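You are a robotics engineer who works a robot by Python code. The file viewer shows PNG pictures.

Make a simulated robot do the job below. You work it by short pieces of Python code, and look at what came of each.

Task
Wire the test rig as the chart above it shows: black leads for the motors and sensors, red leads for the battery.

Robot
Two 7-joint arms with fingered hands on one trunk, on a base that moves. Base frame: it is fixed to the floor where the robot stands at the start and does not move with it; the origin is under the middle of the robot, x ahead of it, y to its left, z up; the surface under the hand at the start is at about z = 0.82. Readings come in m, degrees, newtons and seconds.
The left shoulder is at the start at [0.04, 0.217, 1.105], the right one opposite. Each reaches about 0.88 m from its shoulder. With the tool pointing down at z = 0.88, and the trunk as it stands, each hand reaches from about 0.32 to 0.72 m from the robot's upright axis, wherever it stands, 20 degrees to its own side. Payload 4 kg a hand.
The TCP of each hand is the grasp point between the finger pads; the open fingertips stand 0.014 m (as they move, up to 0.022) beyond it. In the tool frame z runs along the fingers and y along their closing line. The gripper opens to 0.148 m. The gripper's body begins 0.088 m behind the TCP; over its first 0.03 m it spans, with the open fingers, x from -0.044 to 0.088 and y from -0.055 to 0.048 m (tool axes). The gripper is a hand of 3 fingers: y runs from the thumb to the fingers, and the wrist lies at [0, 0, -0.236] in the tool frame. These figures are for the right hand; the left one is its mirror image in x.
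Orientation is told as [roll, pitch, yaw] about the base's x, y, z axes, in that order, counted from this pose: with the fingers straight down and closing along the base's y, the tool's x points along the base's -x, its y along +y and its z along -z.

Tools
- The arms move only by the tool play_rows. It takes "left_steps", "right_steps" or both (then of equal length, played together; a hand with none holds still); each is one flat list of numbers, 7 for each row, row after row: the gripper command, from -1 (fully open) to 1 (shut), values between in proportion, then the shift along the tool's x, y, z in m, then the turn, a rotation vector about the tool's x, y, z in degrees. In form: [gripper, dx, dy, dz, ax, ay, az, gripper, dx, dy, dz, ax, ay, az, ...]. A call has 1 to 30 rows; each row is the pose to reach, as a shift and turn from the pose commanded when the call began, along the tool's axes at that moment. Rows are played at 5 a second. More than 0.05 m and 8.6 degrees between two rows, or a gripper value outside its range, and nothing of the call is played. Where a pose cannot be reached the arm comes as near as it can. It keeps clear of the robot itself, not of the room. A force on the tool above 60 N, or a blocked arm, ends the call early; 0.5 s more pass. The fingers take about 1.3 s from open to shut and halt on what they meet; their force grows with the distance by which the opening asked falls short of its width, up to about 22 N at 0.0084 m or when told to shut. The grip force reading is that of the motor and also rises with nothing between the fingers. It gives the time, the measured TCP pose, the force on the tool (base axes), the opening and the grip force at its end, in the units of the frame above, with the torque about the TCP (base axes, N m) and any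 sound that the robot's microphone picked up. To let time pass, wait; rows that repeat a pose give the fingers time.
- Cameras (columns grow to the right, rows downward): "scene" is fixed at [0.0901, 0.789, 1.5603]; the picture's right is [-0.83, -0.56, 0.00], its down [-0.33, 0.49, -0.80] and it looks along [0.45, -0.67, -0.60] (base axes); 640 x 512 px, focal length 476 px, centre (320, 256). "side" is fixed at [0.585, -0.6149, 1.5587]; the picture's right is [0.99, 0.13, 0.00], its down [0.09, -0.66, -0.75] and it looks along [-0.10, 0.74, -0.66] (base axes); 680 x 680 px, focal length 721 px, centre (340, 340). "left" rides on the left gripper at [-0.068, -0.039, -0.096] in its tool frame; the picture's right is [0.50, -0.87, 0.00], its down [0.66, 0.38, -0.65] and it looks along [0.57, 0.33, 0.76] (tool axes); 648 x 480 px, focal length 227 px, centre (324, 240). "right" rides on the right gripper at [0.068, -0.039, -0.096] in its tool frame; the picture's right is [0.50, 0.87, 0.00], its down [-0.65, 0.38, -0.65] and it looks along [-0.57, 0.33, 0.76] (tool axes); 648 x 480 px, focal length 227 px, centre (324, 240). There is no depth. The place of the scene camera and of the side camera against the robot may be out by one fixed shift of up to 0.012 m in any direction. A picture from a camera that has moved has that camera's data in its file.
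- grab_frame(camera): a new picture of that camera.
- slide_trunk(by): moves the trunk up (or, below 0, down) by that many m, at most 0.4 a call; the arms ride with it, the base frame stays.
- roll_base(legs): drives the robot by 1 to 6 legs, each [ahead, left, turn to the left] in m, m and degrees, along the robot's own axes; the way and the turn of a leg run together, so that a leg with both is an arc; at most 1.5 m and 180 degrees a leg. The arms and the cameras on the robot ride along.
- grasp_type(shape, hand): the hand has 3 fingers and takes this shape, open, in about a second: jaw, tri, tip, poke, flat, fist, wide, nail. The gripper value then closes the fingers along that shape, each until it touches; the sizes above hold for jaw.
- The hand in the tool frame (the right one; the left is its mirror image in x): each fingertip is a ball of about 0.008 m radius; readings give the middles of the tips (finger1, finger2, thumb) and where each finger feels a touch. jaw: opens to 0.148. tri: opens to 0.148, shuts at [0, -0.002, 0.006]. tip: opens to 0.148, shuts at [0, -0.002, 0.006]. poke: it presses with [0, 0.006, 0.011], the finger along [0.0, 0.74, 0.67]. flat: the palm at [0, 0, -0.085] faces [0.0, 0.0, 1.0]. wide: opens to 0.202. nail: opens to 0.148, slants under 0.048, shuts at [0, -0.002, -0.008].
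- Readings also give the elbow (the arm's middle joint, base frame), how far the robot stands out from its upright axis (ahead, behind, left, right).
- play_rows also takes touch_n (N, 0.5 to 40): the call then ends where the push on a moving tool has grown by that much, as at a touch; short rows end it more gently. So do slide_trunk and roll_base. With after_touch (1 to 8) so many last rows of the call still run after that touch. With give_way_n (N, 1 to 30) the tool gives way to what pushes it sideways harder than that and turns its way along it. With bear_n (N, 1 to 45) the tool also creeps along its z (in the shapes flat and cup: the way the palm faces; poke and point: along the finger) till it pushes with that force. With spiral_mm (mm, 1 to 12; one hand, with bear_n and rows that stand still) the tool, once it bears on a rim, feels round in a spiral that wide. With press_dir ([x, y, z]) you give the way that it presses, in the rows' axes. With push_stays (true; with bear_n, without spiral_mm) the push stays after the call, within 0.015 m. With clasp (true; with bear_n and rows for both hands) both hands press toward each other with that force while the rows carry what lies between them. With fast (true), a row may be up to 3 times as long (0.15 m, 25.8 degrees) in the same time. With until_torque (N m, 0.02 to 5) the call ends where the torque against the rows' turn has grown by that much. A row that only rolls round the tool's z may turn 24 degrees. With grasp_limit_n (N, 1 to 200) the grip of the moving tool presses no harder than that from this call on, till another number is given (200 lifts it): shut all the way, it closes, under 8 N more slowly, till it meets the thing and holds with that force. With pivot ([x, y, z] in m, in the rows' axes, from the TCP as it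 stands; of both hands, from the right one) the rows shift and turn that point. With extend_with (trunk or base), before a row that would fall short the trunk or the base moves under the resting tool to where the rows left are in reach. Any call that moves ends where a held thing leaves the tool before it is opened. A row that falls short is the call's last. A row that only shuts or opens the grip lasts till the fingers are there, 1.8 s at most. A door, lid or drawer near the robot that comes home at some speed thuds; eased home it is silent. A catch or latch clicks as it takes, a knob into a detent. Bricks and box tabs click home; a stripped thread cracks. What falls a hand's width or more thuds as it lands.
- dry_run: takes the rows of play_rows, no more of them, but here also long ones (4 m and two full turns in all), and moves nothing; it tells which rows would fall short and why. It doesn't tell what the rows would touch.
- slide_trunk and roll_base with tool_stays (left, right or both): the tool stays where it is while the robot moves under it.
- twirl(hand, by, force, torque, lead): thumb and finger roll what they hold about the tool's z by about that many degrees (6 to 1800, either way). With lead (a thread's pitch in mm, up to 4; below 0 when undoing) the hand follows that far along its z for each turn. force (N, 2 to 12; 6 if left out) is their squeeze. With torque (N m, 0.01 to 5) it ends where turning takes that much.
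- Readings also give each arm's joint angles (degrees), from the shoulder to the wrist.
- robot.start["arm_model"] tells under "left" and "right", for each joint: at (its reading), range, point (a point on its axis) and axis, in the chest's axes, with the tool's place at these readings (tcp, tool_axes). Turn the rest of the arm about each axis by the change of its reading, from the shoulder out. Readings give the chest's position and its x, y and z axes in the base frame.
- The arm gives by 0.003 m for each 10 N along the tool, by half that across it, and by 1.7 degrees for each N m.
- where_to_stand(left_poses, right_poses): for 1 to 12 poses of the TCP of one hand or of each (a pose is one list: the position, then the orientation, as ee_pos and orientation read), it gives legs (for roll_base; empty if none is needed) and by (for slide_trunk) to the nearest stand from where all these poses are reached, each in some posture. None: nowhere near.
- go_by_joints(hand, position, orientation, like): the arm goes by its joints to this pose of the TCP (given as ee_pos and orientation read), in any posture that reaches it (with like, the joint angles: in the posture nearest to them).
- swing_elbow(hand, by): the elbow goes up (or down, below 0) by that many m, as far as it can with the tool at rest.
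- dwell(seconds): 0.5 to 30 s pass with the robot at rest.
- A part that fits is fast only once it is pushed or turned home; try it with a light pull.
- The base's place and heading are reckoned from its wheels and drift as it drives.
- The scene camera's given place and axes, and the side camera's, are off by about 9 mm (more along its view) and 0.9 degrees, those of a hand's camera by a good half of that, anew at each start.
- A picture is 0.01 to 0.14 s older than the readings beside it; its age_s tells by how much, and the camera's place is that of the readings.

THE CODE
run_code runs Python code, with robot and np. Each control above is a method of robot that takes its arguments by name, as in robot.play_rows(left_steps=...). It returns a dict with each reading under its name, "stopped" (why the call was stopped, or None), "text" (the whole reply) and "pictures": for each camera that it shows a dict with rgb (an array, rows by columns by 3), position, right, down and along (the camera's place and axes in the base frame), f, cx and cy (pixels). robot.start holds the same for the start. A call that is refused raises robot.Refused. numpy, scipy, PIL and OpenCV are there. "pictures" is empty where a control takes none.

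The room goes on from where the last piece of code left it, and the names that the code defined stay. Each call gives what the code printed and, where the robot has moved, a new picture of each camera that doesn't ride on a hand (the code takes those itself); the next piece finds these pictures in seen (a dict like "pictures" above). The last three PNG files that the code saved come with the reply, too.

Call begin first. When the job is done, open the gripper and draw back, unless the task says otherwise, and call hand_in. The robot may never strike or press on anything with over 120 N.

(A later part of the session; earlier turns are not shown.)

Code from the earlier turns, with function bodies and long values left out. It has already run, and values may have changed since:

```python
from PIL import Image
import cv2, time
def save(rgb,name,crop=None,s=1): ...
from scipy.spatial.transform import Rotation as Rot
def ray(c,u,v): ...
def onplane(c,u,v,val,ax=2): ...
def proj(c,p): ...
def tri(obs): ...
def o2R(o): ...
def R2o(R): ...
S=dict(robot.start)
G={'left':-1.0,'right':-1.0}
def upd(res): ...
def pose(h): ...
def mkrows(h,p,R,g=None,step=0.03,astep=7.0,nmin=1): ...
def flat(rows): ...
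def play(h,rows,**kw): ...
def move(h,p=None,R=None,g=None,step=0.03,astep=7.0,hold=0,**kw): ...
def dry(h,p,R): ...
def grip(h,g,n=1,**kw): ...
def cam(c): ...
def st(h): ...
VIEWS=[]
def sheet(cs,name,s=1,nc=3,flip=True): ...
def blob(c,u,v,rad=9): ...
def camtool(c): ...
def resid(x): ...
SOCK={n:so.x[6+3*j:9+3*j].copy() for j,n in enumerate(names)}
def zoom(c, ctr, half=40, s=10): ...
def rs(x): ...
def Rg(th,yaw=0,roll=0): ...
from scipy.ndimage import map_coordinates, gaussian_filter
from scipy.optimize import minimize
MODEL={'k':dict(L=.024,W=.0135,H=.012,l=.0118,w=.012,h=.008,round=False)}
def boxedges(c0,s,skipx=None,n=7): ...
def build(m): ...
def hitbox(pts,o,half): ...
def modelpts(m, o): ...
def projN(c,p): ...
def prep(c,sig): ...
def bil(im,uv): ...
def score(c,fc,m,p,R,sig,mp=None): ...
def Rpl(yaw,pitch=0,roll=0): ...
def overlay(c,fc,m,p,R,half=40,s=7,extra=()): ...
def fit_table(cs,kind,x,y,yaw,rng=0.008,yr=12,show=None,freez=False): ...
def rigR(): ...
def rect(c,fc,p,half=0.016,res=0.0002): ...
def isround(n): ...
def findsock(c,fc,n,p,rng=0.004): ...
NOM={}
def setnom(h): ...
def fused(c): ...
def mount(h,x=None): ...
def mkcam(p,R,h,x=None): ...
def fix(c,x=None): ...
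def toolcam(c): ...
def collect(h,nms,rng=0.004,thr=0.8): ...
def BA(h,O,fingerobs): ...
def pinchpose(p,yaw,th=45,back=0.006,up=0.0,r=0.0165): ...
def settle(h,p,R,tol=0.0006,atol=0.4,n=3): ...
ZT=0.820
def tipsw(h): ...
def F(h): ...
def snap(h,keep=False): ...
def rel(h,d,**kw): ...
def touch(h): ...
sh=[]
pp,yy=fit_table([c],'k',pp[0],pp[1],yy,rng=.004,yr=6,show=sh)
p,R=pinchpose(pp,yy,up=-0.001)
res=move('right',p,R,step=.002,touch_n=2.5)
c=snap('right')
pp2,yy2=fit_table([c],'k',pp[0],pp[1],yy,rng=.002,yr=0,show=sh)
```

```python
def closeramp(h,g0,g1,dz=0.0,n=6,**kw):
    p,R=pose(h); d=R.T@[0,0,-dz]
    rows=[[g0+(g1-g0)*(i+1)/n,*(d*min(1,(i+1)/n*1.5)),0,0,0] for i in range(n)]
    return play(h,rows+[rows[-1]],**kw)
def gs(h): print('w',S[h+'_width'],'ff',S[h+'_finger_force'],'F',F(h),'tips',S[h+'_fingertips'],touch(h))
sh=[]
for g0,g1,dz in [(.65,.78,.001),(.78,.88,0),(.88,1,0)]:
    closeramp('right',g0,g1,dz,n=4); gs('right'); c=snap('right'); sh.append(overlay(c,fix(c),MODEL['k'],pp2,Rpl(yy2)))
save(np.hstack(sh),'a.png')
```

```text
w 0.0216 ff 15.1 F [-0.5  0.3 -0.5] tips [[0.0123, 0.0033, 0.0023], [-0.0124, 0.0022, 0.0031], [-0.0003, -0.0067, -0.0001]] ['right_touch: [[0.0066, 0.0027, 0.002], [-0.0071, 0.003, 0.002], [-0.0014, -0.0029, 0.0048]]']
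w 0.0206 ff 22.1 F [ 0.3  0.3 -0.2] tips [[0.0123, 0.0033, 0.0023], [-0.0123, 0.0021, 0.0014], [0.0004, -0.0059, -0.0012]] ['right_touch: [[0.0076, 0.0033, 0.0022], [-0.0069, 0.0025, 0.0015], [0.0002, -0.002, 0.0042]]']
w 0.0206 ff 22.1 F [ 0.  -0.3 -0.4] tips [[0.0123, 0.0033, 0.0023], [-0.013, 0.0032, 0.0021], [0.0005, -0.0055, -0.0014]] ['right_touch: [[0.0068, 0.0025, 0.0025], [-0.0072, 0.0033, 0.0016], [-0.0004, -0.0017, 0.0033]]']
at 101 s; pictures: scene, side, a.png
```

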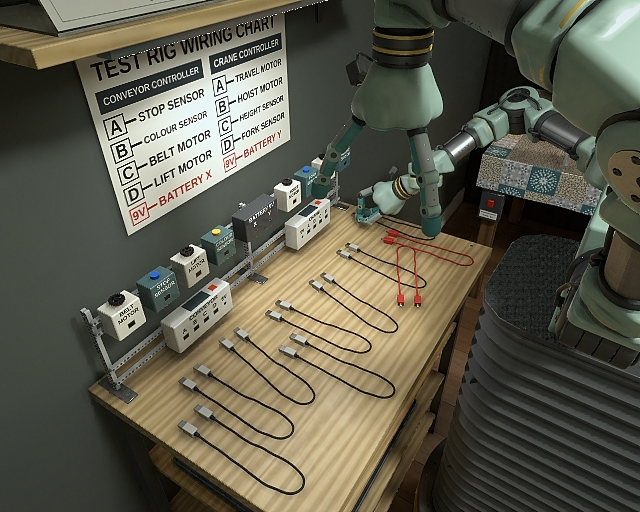

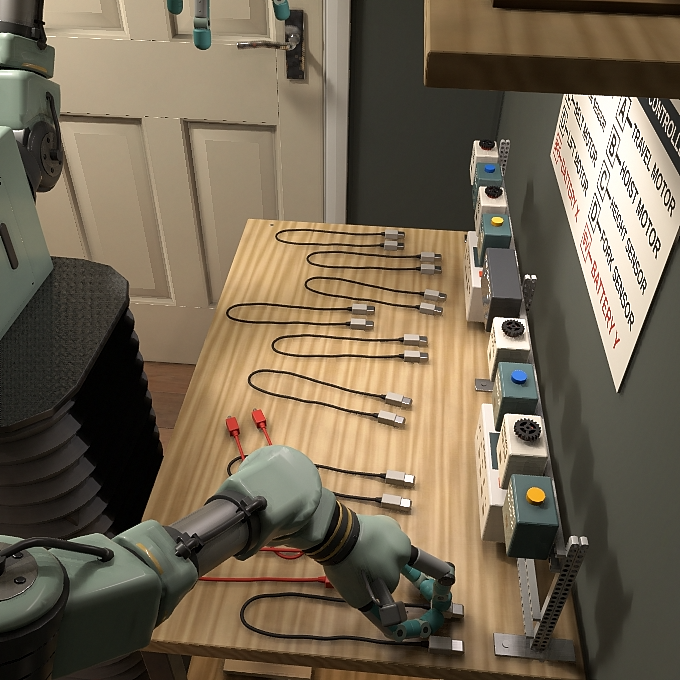

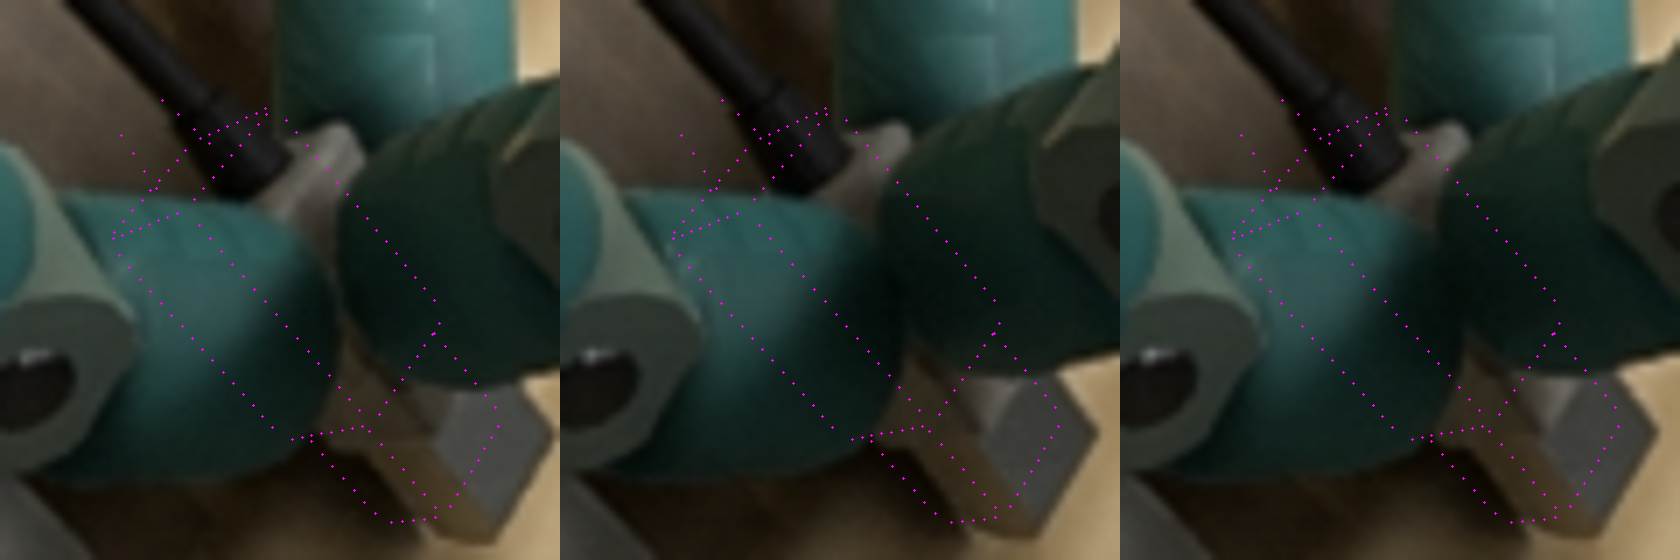

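```python
# refine dimensions on earlier clean views
def fitdims(kind,items,keys):
    m0=MODEL[kind]
    def f(v):
        m=build(dict(m0,**{k:m0[k]+v[i]*.001 for i,k in enumerate(keys)}))
        s=0
        for j,(c,p,ya) in enumerate(items):
            w=v[len(keys)+3*j:len(keys)+3*j+3]
            s+=score(c,fix(c),m,np.array([p[0]+w[0]*.001,p[1]+w[1]*.001,ZT+m['H']/2]),Rpl(ya+w[2]*3),0.8)
        return -s/len(items)
    n=len(keys)+3*len(items)
    o=minimize(f,np.zeros(n),method='Powell',bounds=[(-2,2)]*n,options=dict(xtol=.02,ftol=1e-4))
    print(-f(np.zeros(n)),-o.fun,{k:round(m0[k]+o.x[i]*.001,4) for i,k in enumerate(keys)})
items=[]
for c_,x,y,ya in [(VIEWS[7],.59,-.076,-4),(VIEWS[8],.592,-.037,-4),(VIEWS[11],.59,-.037,-4),(VIEWS[12],.59,-.037,-4),(VIEWS[7],.65,-.209,2),(VIEWS[9],.65,-.209,2)]:
    q,ya=fit_table([c_],'k',x,y,ya,rng=.006); items.append((c_,q,ya))
fitdims('k',items,['L','W','H','l','w','h','rb'])
rel('right',[0,0,.02],step=.005); rel('right',[-.02,.02,.025],step=.015,hold=2); gs('right')
c=snap('right'); sdp=cam('side')
save(zoom(c,(335,215),60,7)[0],'a.png'); u,v=proj(sdp,pose('right')[0]); save(sdp['rgb'],'b.png',(int(u)-70,int(v)-50,int(u)+70,int(v)+70),6)
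```

```text
plug [ 0.5882 -0.074   0.826 ] yaw -4.7 score 0.58
plug [ 0.5906 -0.037   0.826 ] yaw -4.3 score 0.42
plug [ 0.5915 -0.0355  0.826 ] yaw -4.2 score 0.47
plug [ 0.5904 -0.0363  0.826 ] yaw -4.4 score 0.69
plug [ 0.6494 -0.2094  0.826 ] yaw 3.0 score 0.48
plug [ 0.6496 -0.2099  0.826 ] yaw 1.0 score 0.41
0.5082634541425025 0.5568675784156069 {'L': np.float64(0.0237), 'W': np.float64(0.0128), 'H': np.float64(0.0118), 'l': np.float64(0.0114), 'w': np.float64(0.0114), 'h': np.float64(0.0087), 'rb': np.float64(0.0038)}
w 0.02 ff 21.8 F [-0.5  0.3  0.1] tips [[0.0123, 0.0033, 0.0023], [-0.013, 0.0032, 0.0021], [0.0004, -0.006, 0.0001]] ['right_touch: [[0.007, 0.0031, 0.0013], [-0.0062, 0.0026, 0.0019], [-0.001, -0.002, 0.0039]]']
at 104 s; pictures: scene, side, a.png, b.png
```

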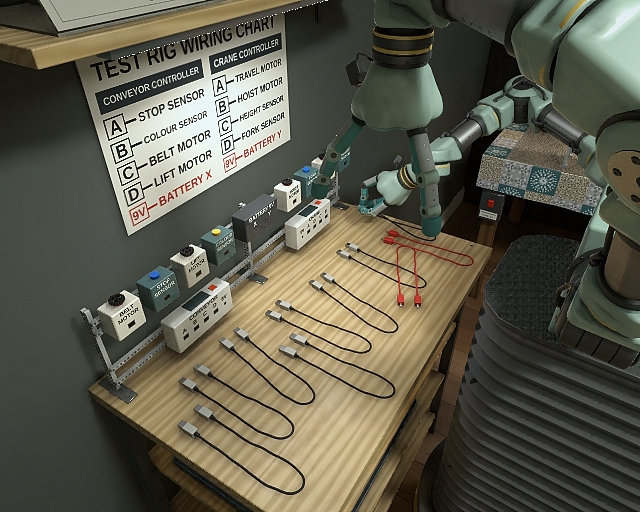

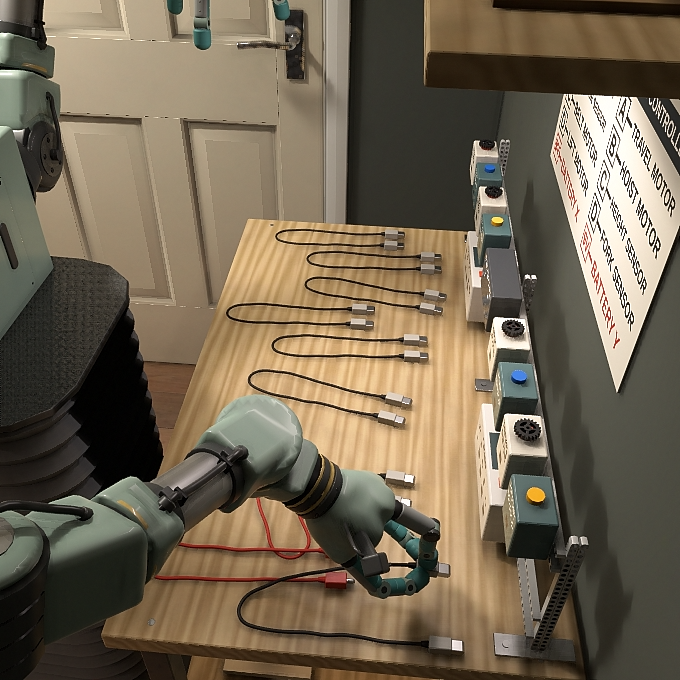

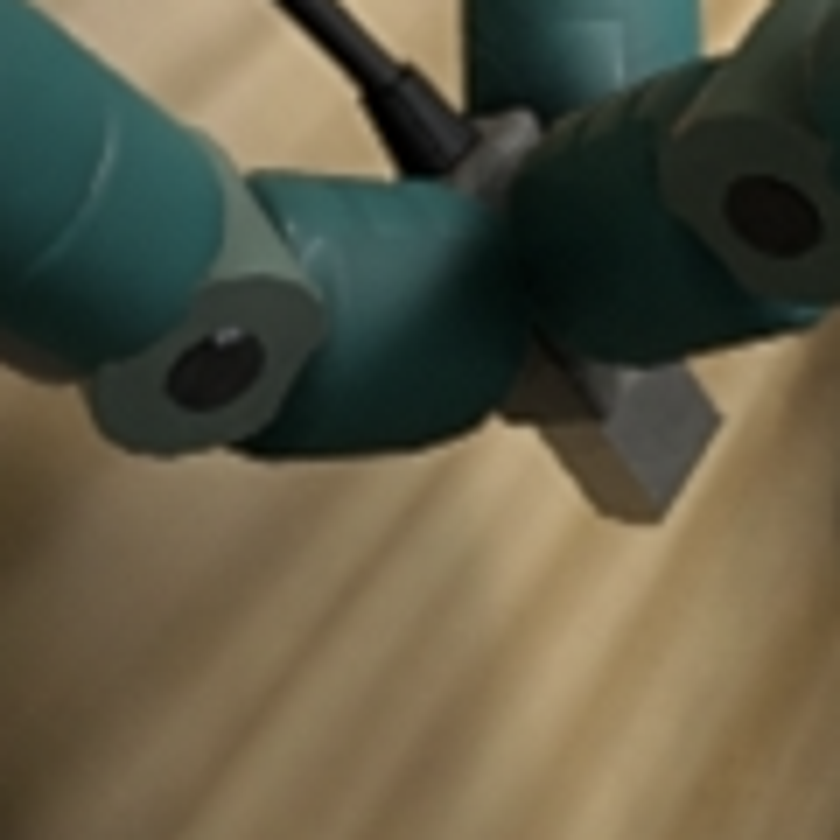

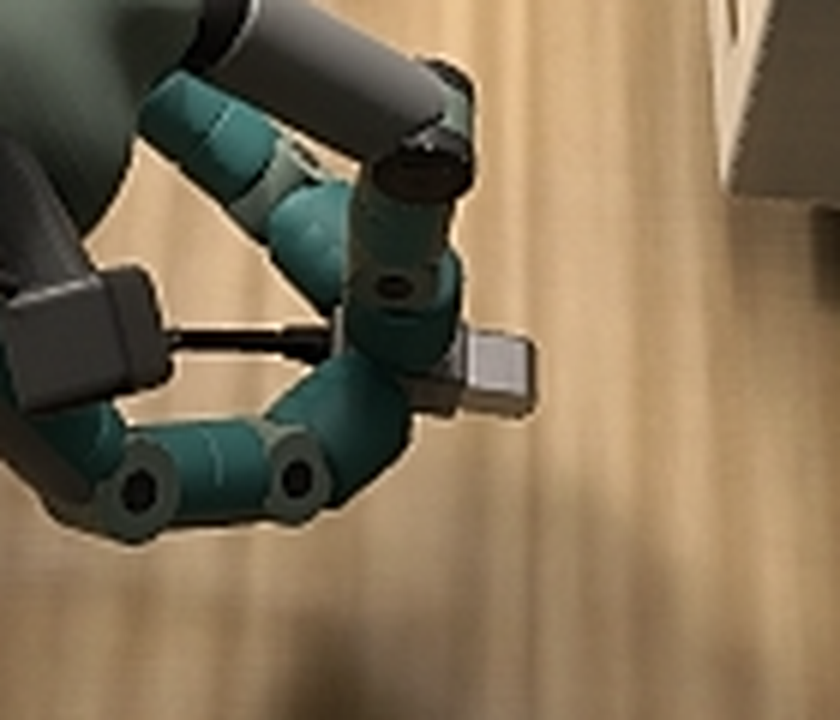

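```python
MODEL['k'].update(L=.0238,W=.013,H=.012,l=.0116,w=.0116,h=.0085,rb=.0035); build(MODEL['k'])
RT0=Rg(45).T   # plug axes in the tool frame, as picked
def fingermask(c):
    prep(c,0.8)
    if c.get('fm2'): return
    tc=toolcam(c); m=np.zeros(c['fm'].shape,np.uint8)
    r_,g_,b_=[c['rgb'][...,k].astype(float) for k in range(3)]
    r_,g_,b_=[gaussian_filter(x,.7) for x in (r_,g_,b_)]
    m=((g_>r_*1.2+2)&(b_>r_*1.0)).astype(np.uint8)
    c['fm']=cv2.dilate(m,np.ones((3,3))); c['fm2']=True
def inhand(x):
    return RT0@(np.array(x[:3])*.001), RT0@Rpl(x[5],x[4],x[3])
def fit_hand(c,kind,x0=None,show=None,nrest=14,quiet=False,seed=0):
    m=MODEL[kind]; tc=toolcam(c); fingermask(c)
    tp=c['tips']; pin=RT0.T@((tp[0]+tp[1])/2)*1000
    def prior(x):
        lat=x[1]+(pin[0]-x[0])*np.sin(np.radians(x[5]))
        return 0.004*(((lat-pin[1])/0.6)**2+(x[3]/3)**2+(x[5]/3.5)**2+(x[4]/15)**2)
    def f(x,sig,mp=None):
        p,R=inhand(x); return -score(c,tc,m,p,R,sig,mp)+prior(x)
    rng=np.random.default_rng(seed)
    xi=np.array([pin[0]+m['L']/2-7,pin[1],pin[2]-2,0,0,0]) if x0 is None else np.array(x0)
    sd_=np.array([2.5,.3,2,1,7,2.5]) if x0 is None else np.array([.7,.3,.7,1,3,1.5])
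    p,R=inhand(xi); mp=modelpts(m,R.T@(tc['position']-p))
    X=xi+rng.normal(size=(1500 if x0 is None else 300,6))*sd_
    sc_=np.array([f(x,1.3,mp) for x in X]); res=[]
    stp=np.array([.6,.4,.6,2,2.5,2])
    for x in X[np.argsort(sc_)[:nrest]]:
        p,R=inhand(x); mp=modelpts(m,R.T@(tc['position']-p))
        o=minimize(lambda v:f(x+v*stp,.8,mp),np.zeros(6),method='Nelder-Mead',options=dict(initial_simplex=np.vstack([np.zeros(6),np.eye(6)]),xatol=.05,fatol=2e-4,maxfev=400))
        res.append((o.fun,x+o.x*stp))
    res.sort(key=lambda t:t[0])
    fs=np.array([r_[0] for r_ in res]); Xs=np.array([r_[1] for r_ in res]); w=np.exp(-(fs-fs[0])/.004); w/=w.sum()
    x=w@Xs
    if not quiet: print('inhand',x.round(1),'sd',np.sqrt(w@(Xs-x)**2).round(1),'sc %.2f'%-fs[0],'pin',pin.round(1))
    if show is not None: show.append(overlay(c,tc,m,*inhand(x)))
    return x
sh=[];t0=time.time(); xh=fit_hand(c,'k',show=sh); print(time.time()-t0)
def align(sock,xh,kind,gap,dy=0,dz=0,Rp=None):
    m=MODEL[kind]; pt,Rt=inhand(xh); Rp=rigR() if Rp is None else Rp; R=Rp@Rt.T
    tip=pt+Rt@[m['L']/2+m['l'],0,0]
    return SOCK[sock]+rigR()@[-gap,dy,dz]-R@tip,R
p,R=align('kD',xh,'k',0.012); print(p,R2o(R),dry('right',p,R))
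move('right',p+[-.02,0,.005],R,step=.015); move('right',p,R,step=.01,hold=2); st('right')
c=snap('right'); xh2=fit_hand(c,'k',xh,show=sh)
r_=findsock(c,fix(c),'kD',SOCK['kD']); print(r_[0]-SOCK['kD'],r_[1])
save(np.hstack(sh+[zoom(c,(295,185),56,5)[0]]),'a.png')
```

```text
inhand [-11.1   0.7  -9.6  -0.7   0.4  -1.9] sd [2.4 0.3 0.8 1.4 4.2 1.5] sc 0.29 pin [-0.7  0.3 -3.9]
3.3120346069335938
[ 0.6694 -0.1052  0.8797] [-45.421   -0.7047  94.038 ] every row is in reach
right fingertips at the last pose, as now bent (base frame): [[0.67, -0.117, 0.876], [0.668, -0.093, 0.876], [0.674, -0.105, 0.884]]
right p [0.6661, -0.1047, 0.8801] o [-45.1, -0.8, 94.0] F [-10.0, -1.5, 3.0] w 0.0191 ff 22.2 q [99.4, 25.7, -115.2, 98.3, -152.5, 67.1, 72.0] el [0.3784, -0.3502, 1.1494]
inhand [ -9.8  -0.9 -10.4   0.4  -2.4  -1.6] sd [0.1 0.2 0.7 0.4 0.4 0.5] sc 0.29 pin [-1.8 -1.3 -4.7]
[ 0.     -0.0002  0.0008] 0.4774998426437378
at 107 s; pictures: scene, side, a.png
```

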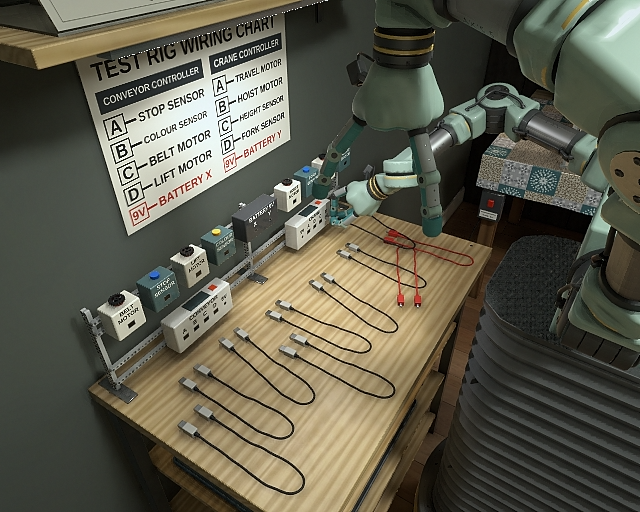

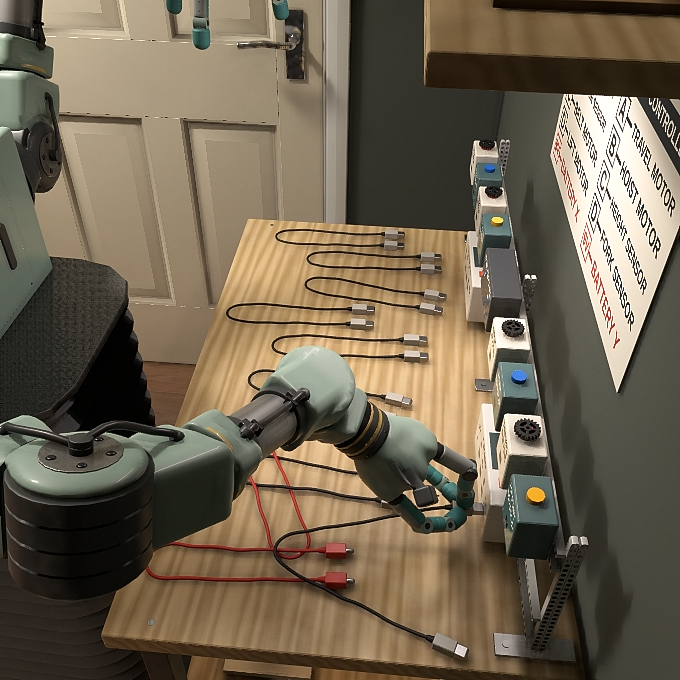

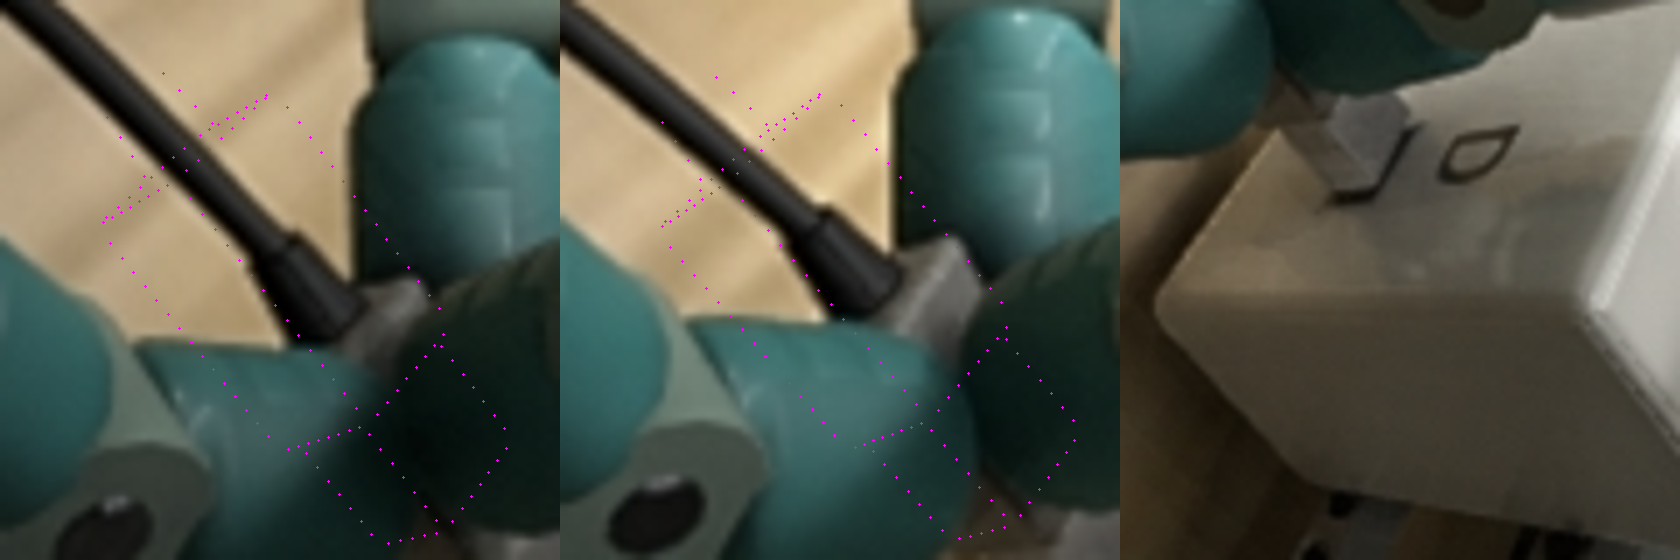

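```python
rel('right',[-.018,0,0],step=.006,hold=2); gs('right')
import inspect
def score(c,fc,m,p,R,sig,mp=None):
    P_,D_,W_=mp if mp is not None else modelpts(m,R.T@(fc['position']-p))
    Pw=P_@R.T+p; uv=projN(fc,Pw); t=projN(fc,Pw+D_@R.T*.001)-uv; ln=np.linalg.norm(t,axis=1)+1e-9; t/=ln[:,None]
    g=bil(prep(c,sig),uv)
    gn=np.linalg.norm(-g[:,:3]*t[:,1:2]+g[:,3:]*t[:,:1],axis=1); gt=np.linalg.norm(g[:,:3]*t[:,:1]+g[:,3:]*t[:,1:2],axis=1)
    val=np.tanh(np.maximum(gn-0.7*gt,0)/11)
    if 'fmf' not in c: c['fmf']=c['fm'].astype(np.float32)
    fm=bil(c['fmf'],uv)
    w=W_*ln/ln.max()
    return ((val*(1-fm)+0.2*fm)*w).sum()/w.sum()
def fit_hand(c,kind,x0=None,show=None,nrest=14,quiet=False,seed=0):
    m=MODEL[kind]; tc=toolcam(c); fingermask(c); c['fmf']=c['fm'].astype(np.float32)
    tp=c['tips']; pin=RT0.T@((tp[0]+tp[1])/2)*1000
    def prior(x):
        lat=x[1]+(pin[0]-x[0])*np.sin(np.radians(x[5]))
        return 0.003*(((lat-pin[1])/0.6)**2+(x[3]/3)**2+(x[5]/3.5)**2+(x[4]/15)**2+((x[0]-pin[0]-4)/5)**2)
    def f(x,sig,mp=None):
        p,R=inhand(x); return -score(c,tc,m,p,R,sig,mp)+prior(x)
    rng=np.random.default_rng(seed)
    xi=np.array([pin[0]+4.5,pin[1],pin[2]-1.5,0,0,0]) if x0 is None else np.array(x0)
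    sd_=np.array([2.5,.3,2,1,7,2.5]) if x0 is None else np.array([.7,.3,.7,1,3,1.5])
    p,R=inhand(xi); mp=modelpts(m,R.T@(tc['position']-p))
    X=xi+rng.normal(size=(2500 if x0 is None else 400,6))*sd_
    sc_=np.array([f(x,1.3,mp) for x in X]); res=[]
    stp=np.array([.6,.4,.6,2,2.5,2])
    for x in X[np.argsort(sc_)[:nrest]]:
        p,R=inhand(x); mp=modelpts(m,R.T@(tc['position']-p))
        o=minimize(lambda v:f(x+v*stp,.8,mp),np.zeros(6),method='Nelder-Mead',options=dict(initial_simplex=np.vstack([np.zeros(6),np.eye(6)]),xatol=.05,fatol=2e-4,maxfev=400))
        res.append((o.fun,x+o.x*stp))
    res.sort(key=lambda t:t[0])
    fs=np.array([r_[0] for r_ in res]); Xs=np.array([r_[1] for r_ in res]); w=np.exp(-(fs-fs[0])/.004); w/=w.sum()
    x=w@Xs
    if not quiet: print('inhand',x.round(1),'sd',np.sqrt(w@(Xs-x)**2).round(1),'sc %.2f'%-fs[0],'pin',pin.round(1))
    if show is not None: show.append(overlay(c,tc,m,*inhand(x)))
    return x
c=snap('right'); sh=[]; xh=fit_hand(c,'k',show=sh); xh=fit_hand(c,'k',show=sh,seed=1)
r_=findsock(c,fix(c),'kD',SOCK['kD']); print(r_[0]-SOCK['kD'],r_[1])
save(np.hstack(sh+[zoom(c,(295,185),56,5)[0]]),'a.png')
```

```text
w 0.0211 ff 21.8 F [ 1.2  0.7 -0.3] tips [[0.0117, 0.0042, 0.0015], [-0.0111, 0.0038, 0.0016], [0.0004, -0.006, 0.0001]] ['right_touch: [[0.007, 0.0045, 0.0029], [-0.0075, 0.004, 0.0022], [-0.0001, -0.0016, 0.0039]]']
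inhand [  6.2   0.1 -10.3   1.9   3.9   0.9] sd [0.2 0.1 0.3 0.5 0.3 0.3] sc 0.44 pin [-1.7 -0.3 -3.9]
inhand [  6.1   0.  -10.2   1.9   3.9   0.9] sd [0.2 0.2 0.4 0.7 0.3 0.5] sc 0.44 pin [-1.7 -0.3 -3.9]
[ 0.     -0.0002 -0.0002] 0.9670333862304688
at 108 s; pictures: scene, side, a.png
```

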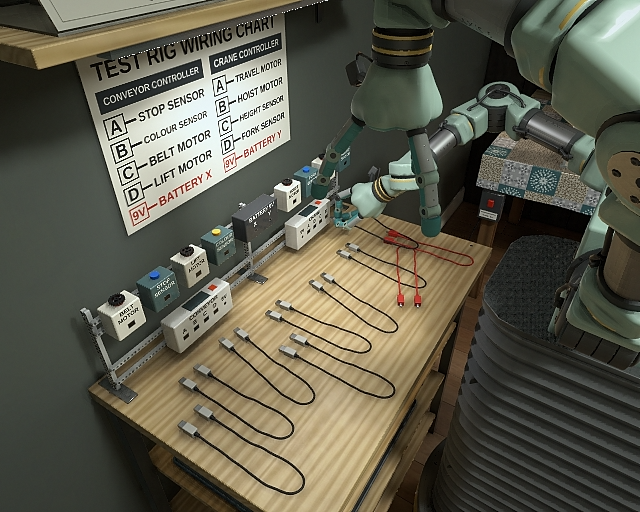

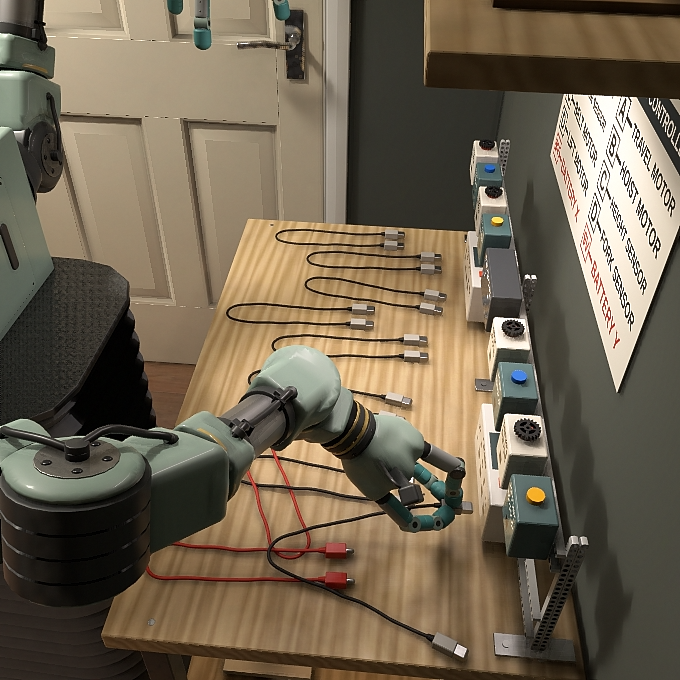

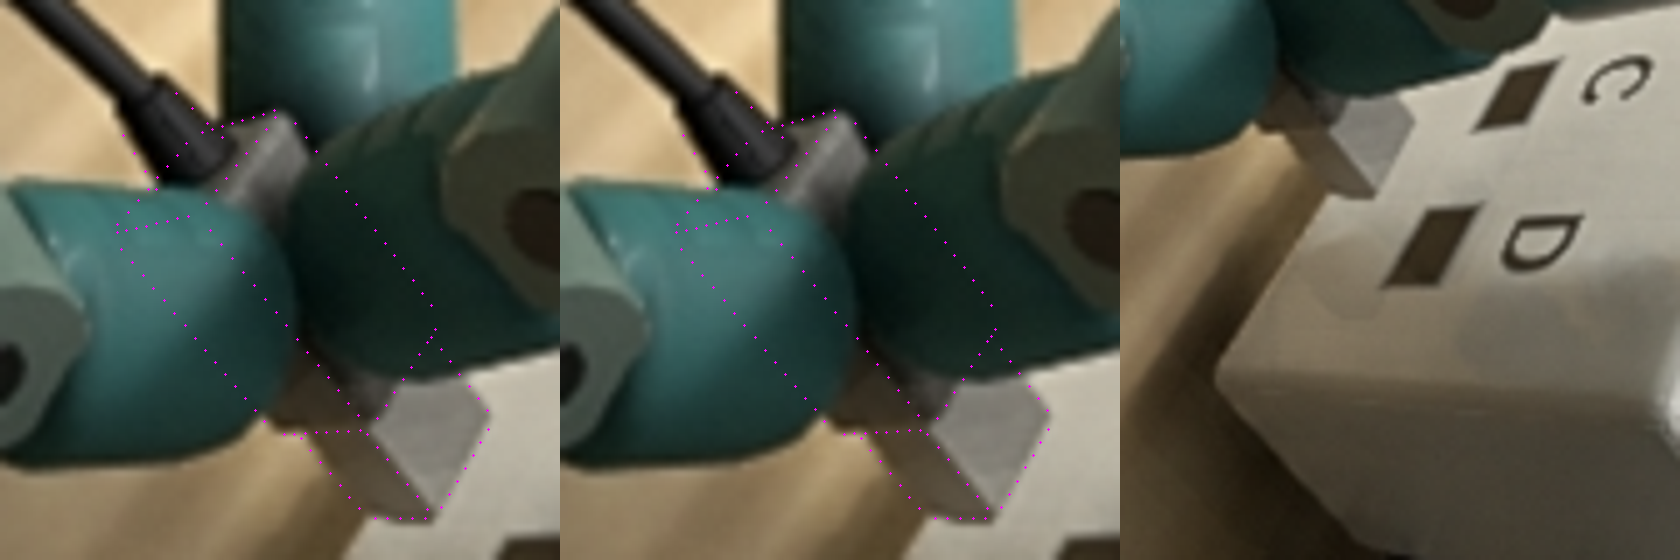

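```python
def tiperr(h,sock,xh,kind):
    m=MODEL[kind]; pt,Rt=inhand(xh); p,R=pose(h)
    return (rigR().T@(p+R@(pt+Rt@[m['L']/2+m['l'],0,0])-SOCK[sock])*1000).round(1)
p,R=align('kD',xh,'k',0.005); move('right',p,R,step=.005,hold=2,touch_n=4)
c=snap('right'); print(tiperr('right','kD',xh,'k'))
p,R=align('kD',xh,'k',-0.013); res=move('right',p,R,step=.002,touch_n=4); print(tiperr('right','kD',xh,'k'),F('right'),S['right_torque']); gs('right')
c=snap('right'); sh=[]; xh2=fit_hand(c,'k',xh,show=sh); print(tiperr('right','kD',xh2,'k'))
save(np.hstack(sh+[zoom(c,(300,195),40,7)[0]]),'a.png')
```

```text
[-4.9 -1.5 -0.7]
STOPPED: stopped in row 9 (right hand): the force on the tool changed by as much as was asked; the commanded pose now lies on the row's line, as far along as the tool got
[ 7.   2.  -0.3] [-1.1  0.4 -0.3] [-0.03, 0.0, 0.02]
w 0.0194 ff 21.6 F [-1.1  0.4 -0.3] tips [[0.0114, 0.0049, 0.002], [-0.0114, 0.0035, 0.0026], [-0.0002, -0.0059, 0.0011]] ['right_touch: [[0.0071, 0.005, 0.0025], [-0.007, 0.0045, 0.0029], [-0.0001, -0.0009, 0.0052]]']
inhand [ 4.9 -0.3 -9.6  3.2  6.2 -2.2] sd [0.2 0.1 0.2 0.3 0.4 0.2] sc 0.30 pin [-1.3  0.  -4.6]
[ 5.9  0.  -0.6]
at 112 s; pictures: scene, side, a.png
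```

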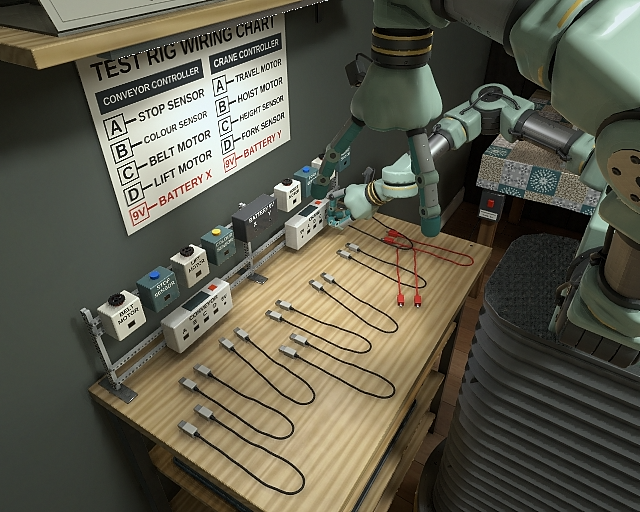

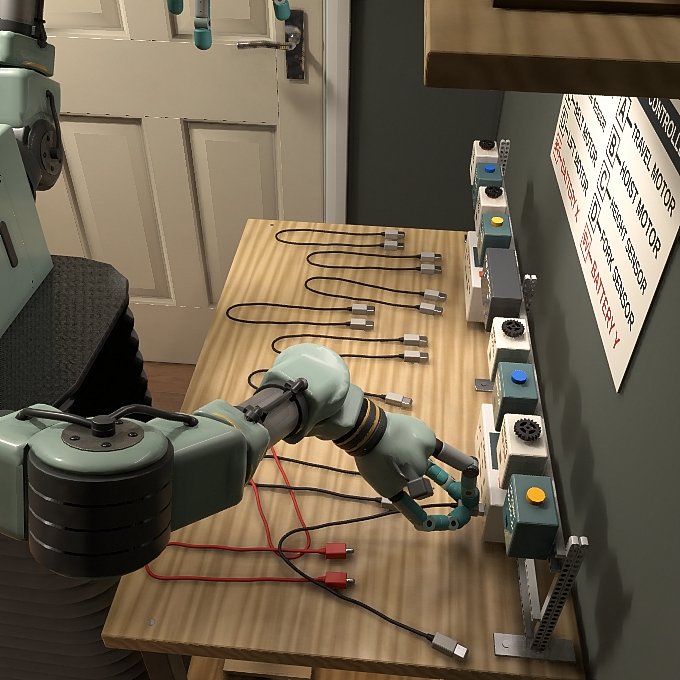

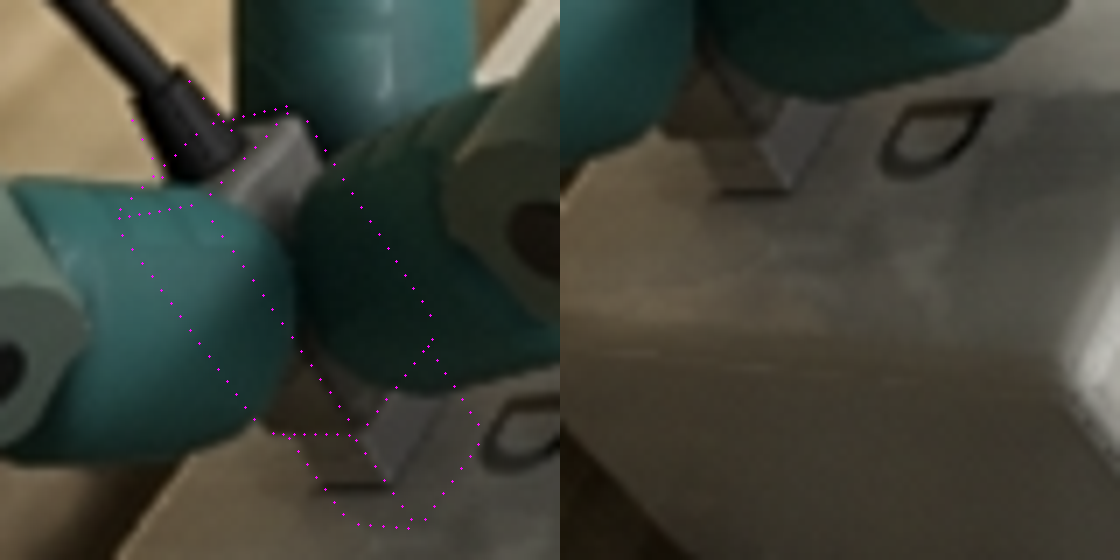

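```python
def extra(res): return [l for l in res['text'].split('\n') if not l.startswith(('left_','right_','t:','trunk','robot x','stands','chest','right joints','left joints'))]
res=rel('right',rigR()@[.010,-.0005,0],step=.001,touch_n=12); print(tiperr('right','kD',xh,'k'),F('right'),S['right_torque'],extra(res)); gs('right')
c=snap('right'); sh=[]; xh2=fit_hand(c,'k',xh,show=sh); print(tiperr('right','kD',xh2,'k'))
save(np.hstack(sh+[zoom(c,(300,195),40,7)[0]]),'a.png')
```

```text
STOPPED: stopped in row 11 (right hand): the force on the tool changed by as much as was asked; the commanded pose now lies on the row's line, as far along as the tool got
[7.4 2.6 0.1] [-3.9  0.2  0.4] [-0.03, -0.02, -0.01] ["stopped in row 11 (right hand): the force on the tool changed by as much as was asked; the commanded pose now lies on the row's line, as far along as the tool got"]
w 0.0208 ff 22.0 F [-3.9  0.2  0.4] tips [[0.0116, 0.0041, 0.0016], [-0.0114, 0.0035, 0.0026], [0.0001, -0.0042, -0.0006]] ['right_touch: [[0.0068, 0.0043, 0.003], [-0.0069, 0.0035, 0.0023], [-0.0029, -0.0008, 0.005]]']
inhand [  5.4   0.2 -10.4   0.9  11.5   1.1] sd [0.6 0.1 0.2 0.4 2.3 1.4] sc 0.28 pin [-1.2 -0.1 -4.2]
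[ 6.5  2.7 -3.5]
at 114 s; pictures: scene, side, a.png
```

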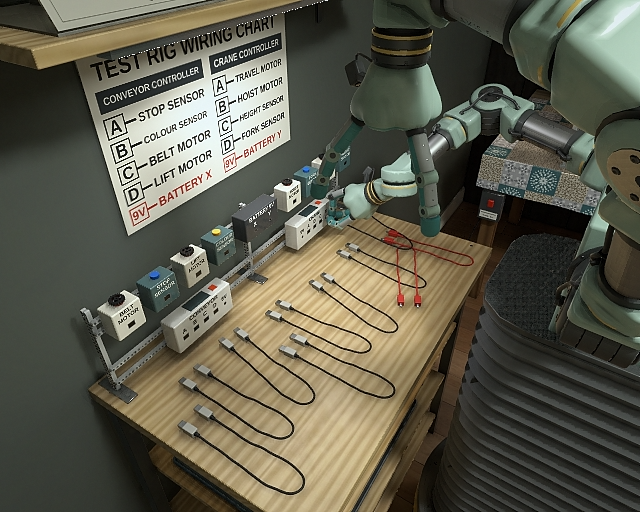

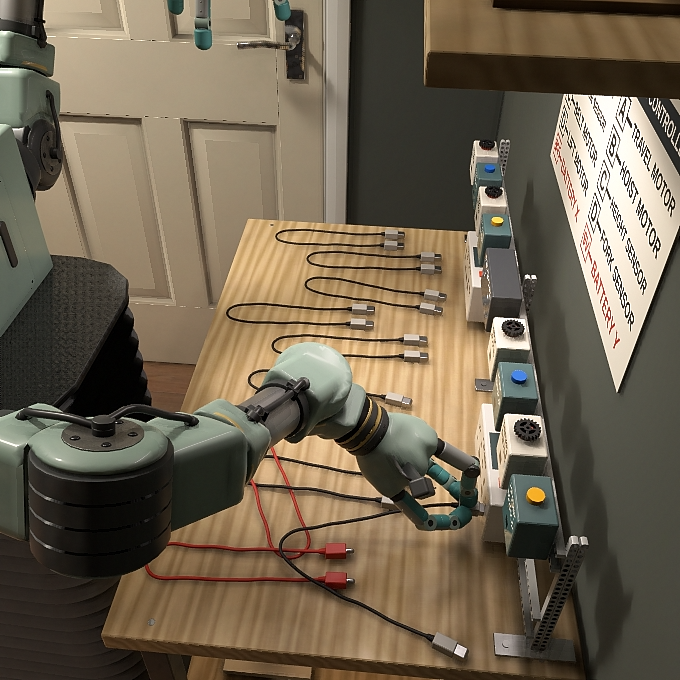

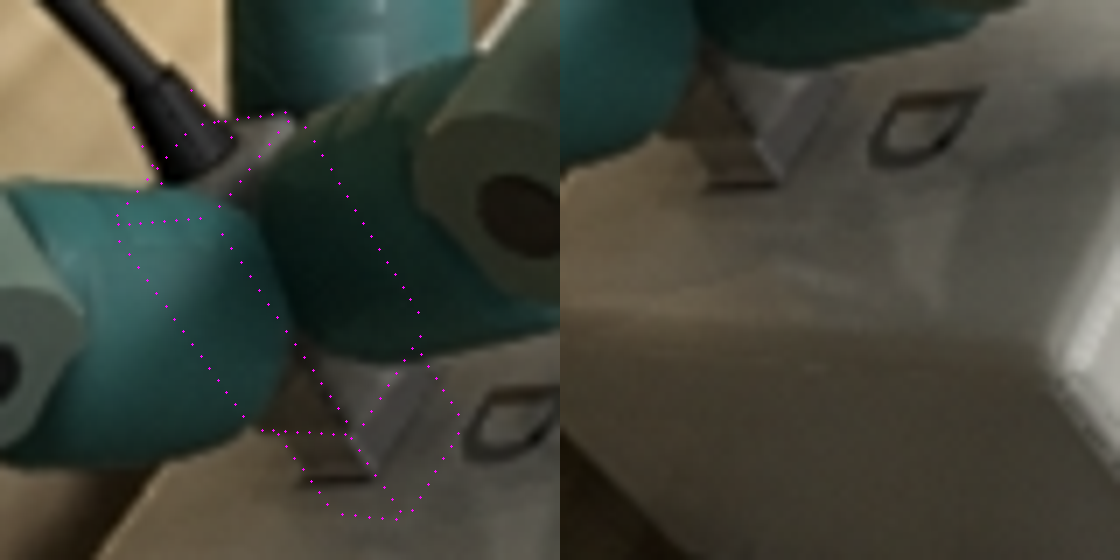

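```python
def sockpose(sock,kind,x):
    # x: depth mm, dy, dz at the mouth, roll, pitch, yaw
    m=MODEL[kind]; R=rigR()@Rpl(x[5],x[4],x[3]); mouth=SOCK[sock]+rigR()@np.array([0,x[1],x[2]])*.001
    return mouth-R@[m['L']/2+m['l']-x[0]*.001,0,0],R
def clipmp(mp,p,R,sock):
    k=((mp[0]@R.T+p-SOCK[sock])@rigR()[:,0])<0.0002
    return [a_[k] for a_ in mp]
def fit_sock(c,sock,kind,d0=7,dsd=3,show=None,seed=0):
    m=MODEL[kind]; fc=fix(c); fingermask(c); c['fmf']=c['fm'].astype(np.float32)
    def mps(x):
        p,R=sockpose(sock,kind,x); return clipmp(modelpts(m,R.T@(fc['position']-p)),p,R,sock)
    def f(x,sig,mp):
        p,R=sockpose(sock,kind,x); return -score(c,fc,m,p,R,sig,mp)+0.003*((x[1]/.7)**2+(x[2]/.7)**2+(x[3]/3)**2+(x[4]/8)**2+(x[5]/5)**2+(max(0,x[0]-m['l']*1000)/.4)**2)
    rng=np.random.default_rng(seed); xi=np.array([d0,0,0,0,0,0.]); mp=mps(xi)
    X=xi+rng.normal(size=(1500,6))*[dsd,.5,.5,1,4,3]; sc_=np.array([f(x,1.3,mp) for x in X]); res=[]; stp=np.array([.6,.4,.4,2,2,2])
    for x in X[np.argsort(sc_)[:10]]:
        mp=mps(x); o=minimize(lambda v:f(x+v*stp,.8,mp),np.zeros(6),method='Nelder-Mead',options=dict(initial_simplex=np.vstack([np.zeros(6),np.eye(6)]),xatol=.05,fatol=2e-4,maxfev=400)); res.append((o.fun,x+o.x*stp))
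    fs=np.array([r_[0] for r_ in res]); Xs=np.array([r_[1] for r_ in res]); w=np.exp(-(fs-fs.min())/.004); w/=w.sum(); x=w@Xs
    print('insock',sock,x.round(1),'sd',np.sqrt(w@(Xs-x)**2).round(1),'sc %.2f'%-fs.min())
    if show is not None:
        p,R=sockpose(sock,kind,x); z,_,fw=zoom(c,proj(fc,p),40,7); z=np.clip(255*(z/255.)**.7,0,255).astype(np.uint8).copy()
        for u,v in projN(fc,mps(x)[0]@R.T+p): a_,b_=fw(u,v); cv2.circle(z,(int(a_),int(b_)),1,(255,0,255),-1)
        show.append(z)
    return x
sh=[]; x=fit_sock(c,'kD','k',show=sh)
def sidez(pt,half=40,s=7,camn='side'):
    cc=cam(camn); u,v=proj(cc,pt)+(np.array([-4,5]) if camn=='side' else 0)
    return np.array(Image.fromarray(cc['rgb']).crop((int(u)-half,int(v)-half,int(u)+half,int(v)+half)).resize((2*half*s,2*half*s),Image.BICUBIC))
sh.append(sidez(SOCK['kD']-[.02,0,0])); sh.append(sidez(SOCK['kD']-[.02,0,0],20,14,'scene'))
save(np.hstack(sh),'a.png')
```

```text
insock kD [ 6.   0.6  0.2  2.3  0.5 -5.3] sd [0.5 0.1 0.2 2.1 1.4 1. ] sc 0.31
at 114 s; pictures: a.png
```

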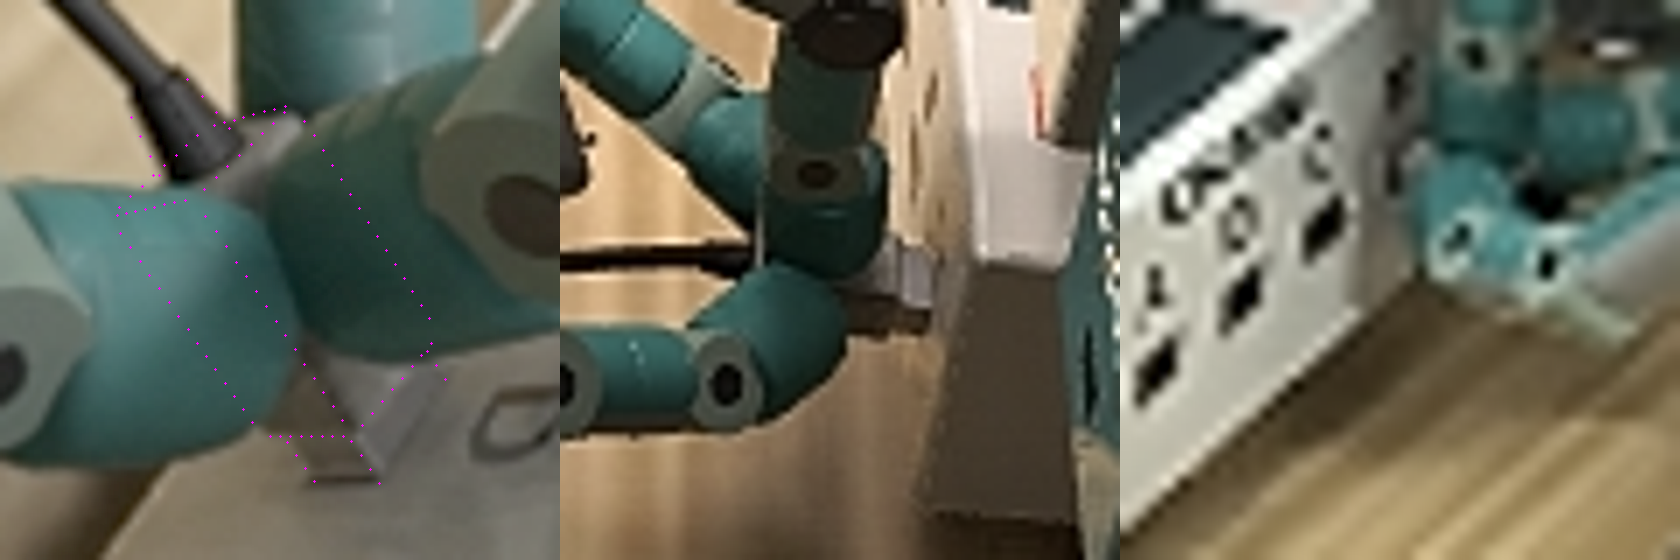

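```python
def bear(h,n,offs,**kw):
    p,R=pose(h); pd=R.T@rigR()[:,0]
    rows=[[G[h],*(R.T@rigR()@np.array([0,a_,b_])*.001),0,0,0] for a_,b_ in offs]
    return play(h,rows,bear_n=n,press_dir=[float(v) for v in pd],**kw)
rel('right',rigR()@[-.001,-.0023,-.0005],step=.001,hold=2); print(tiperr('right','kD',xh,'k'),F('right'))
res=bear('right',10,[(0,0)]*10); print(tiperr('right','kD',xh,'k'),F('right'),extra(res)); gs('right')
c=snap('right'); sh=[]; x=fit_sock(c,'kD','k',show=sh); sh.append(sidez(SOCK['kD']-[.02,0,0])); save(np.hstack(sh),'a.png')
```

```text
[ 6.9  2.1 -1.1] [-1.2  2.1  0. ]
[ 9.9  1.  -0.2] [-8.9  1.5  0.6] []
w 0.0209 ff 21.8 F [-8.9  1.5  0.6] tips [[0.0114, 0.0042, 0.0021], [-0.0114, 0.0035, 0.0026], [-0.0004, -0.0046, -0.0016]] ['right_touch: [[0.0067, 0.0048, 0.0027], [-0.0081, 0.0038, 0.0034], [-0.0001, -0.0001, 0.0032]]']
insock kD [ 7.3  0.4 -0.1  2.1  1.2 -3. ] sd [0.2 0.1 0.1 1.2 0.7 0.6] sc 0.35
at 118 s; pictures: scene, side, a.png
```

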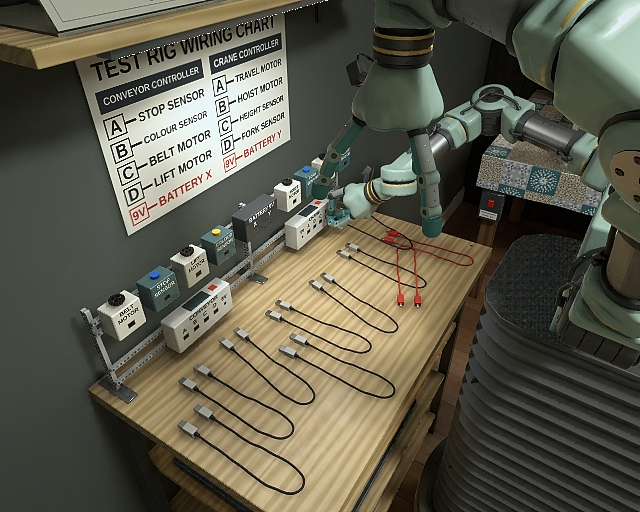

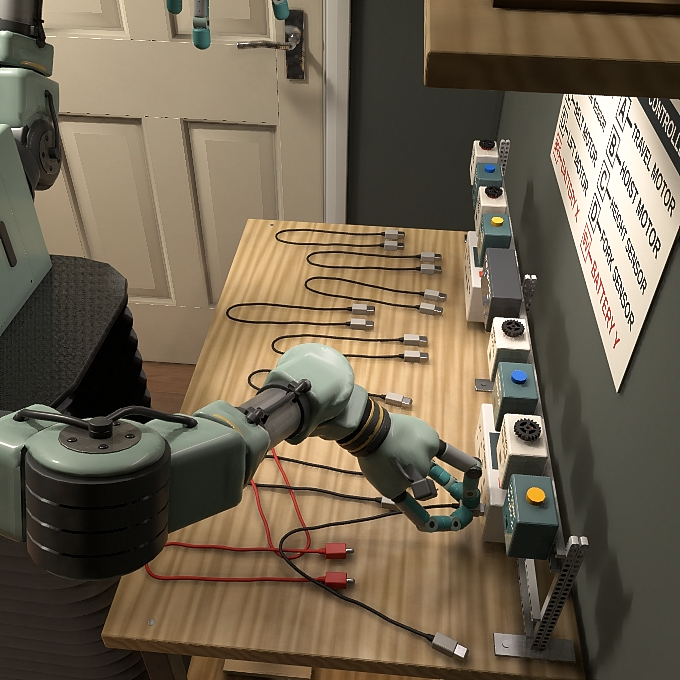

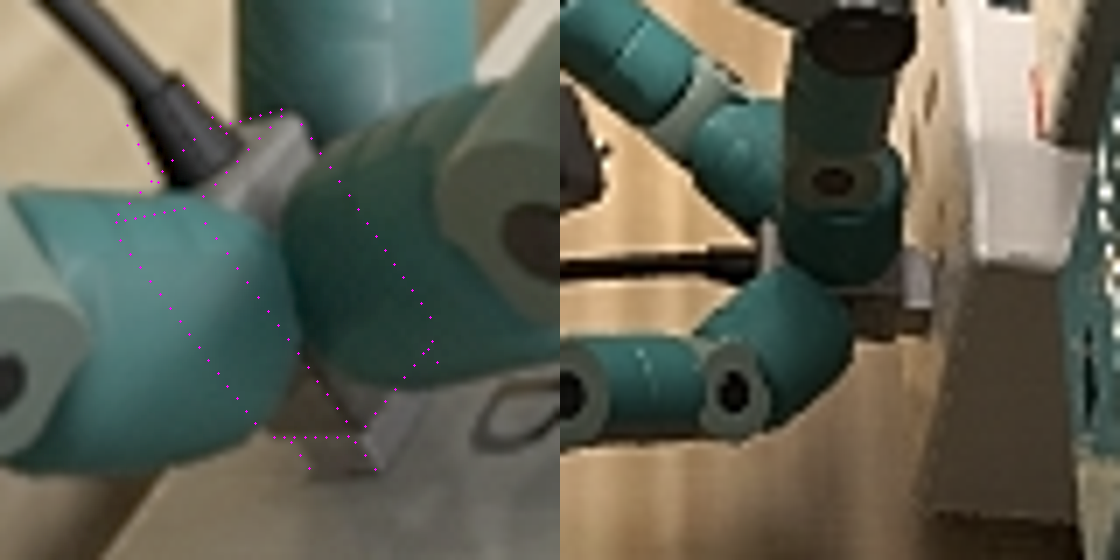

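```python
sh=[]
for n in [14,18]:
    res=bear('right',n,[(0,0)]*8); print(tiperr('right','kD',xh,'k'),F('right'),extra(res)); gs('right')
    c=snap('right'); x=fit_sock(c,'kD','k',d0=9,show=sh)
    if x[0]>10.5 or extra(res): break
sh.append(sidez(SOCK['kD']-[.02,0,0])); save(np.hstack(sh),'a.png')
```

```text
[13.4 -0.1 -0.1] [-11.9   0.2   0.1] ['heard: snap']
w 0.0211 ff 22.1 F [-11.9   0.2   0.1] tips [[0.011, 0.0045, 0.0018], [-0.0115, 0.0035, 0.0023], [-0.0002, -0.0052, -0.0001]] ['right_touch: [[0.007, 0.005, 0.0027], [-0.0068, 0.0039, 0.0044], [0.0, 0.0002, 0.004]]']
insock kD [11.6 -0.2 -0.7  3.3  1.9 -3.4] sd [0.  0.1 0.1 0.3 0.2 0.4] sc 0.37
at 120 s; pictures: scene, side, a.png
```

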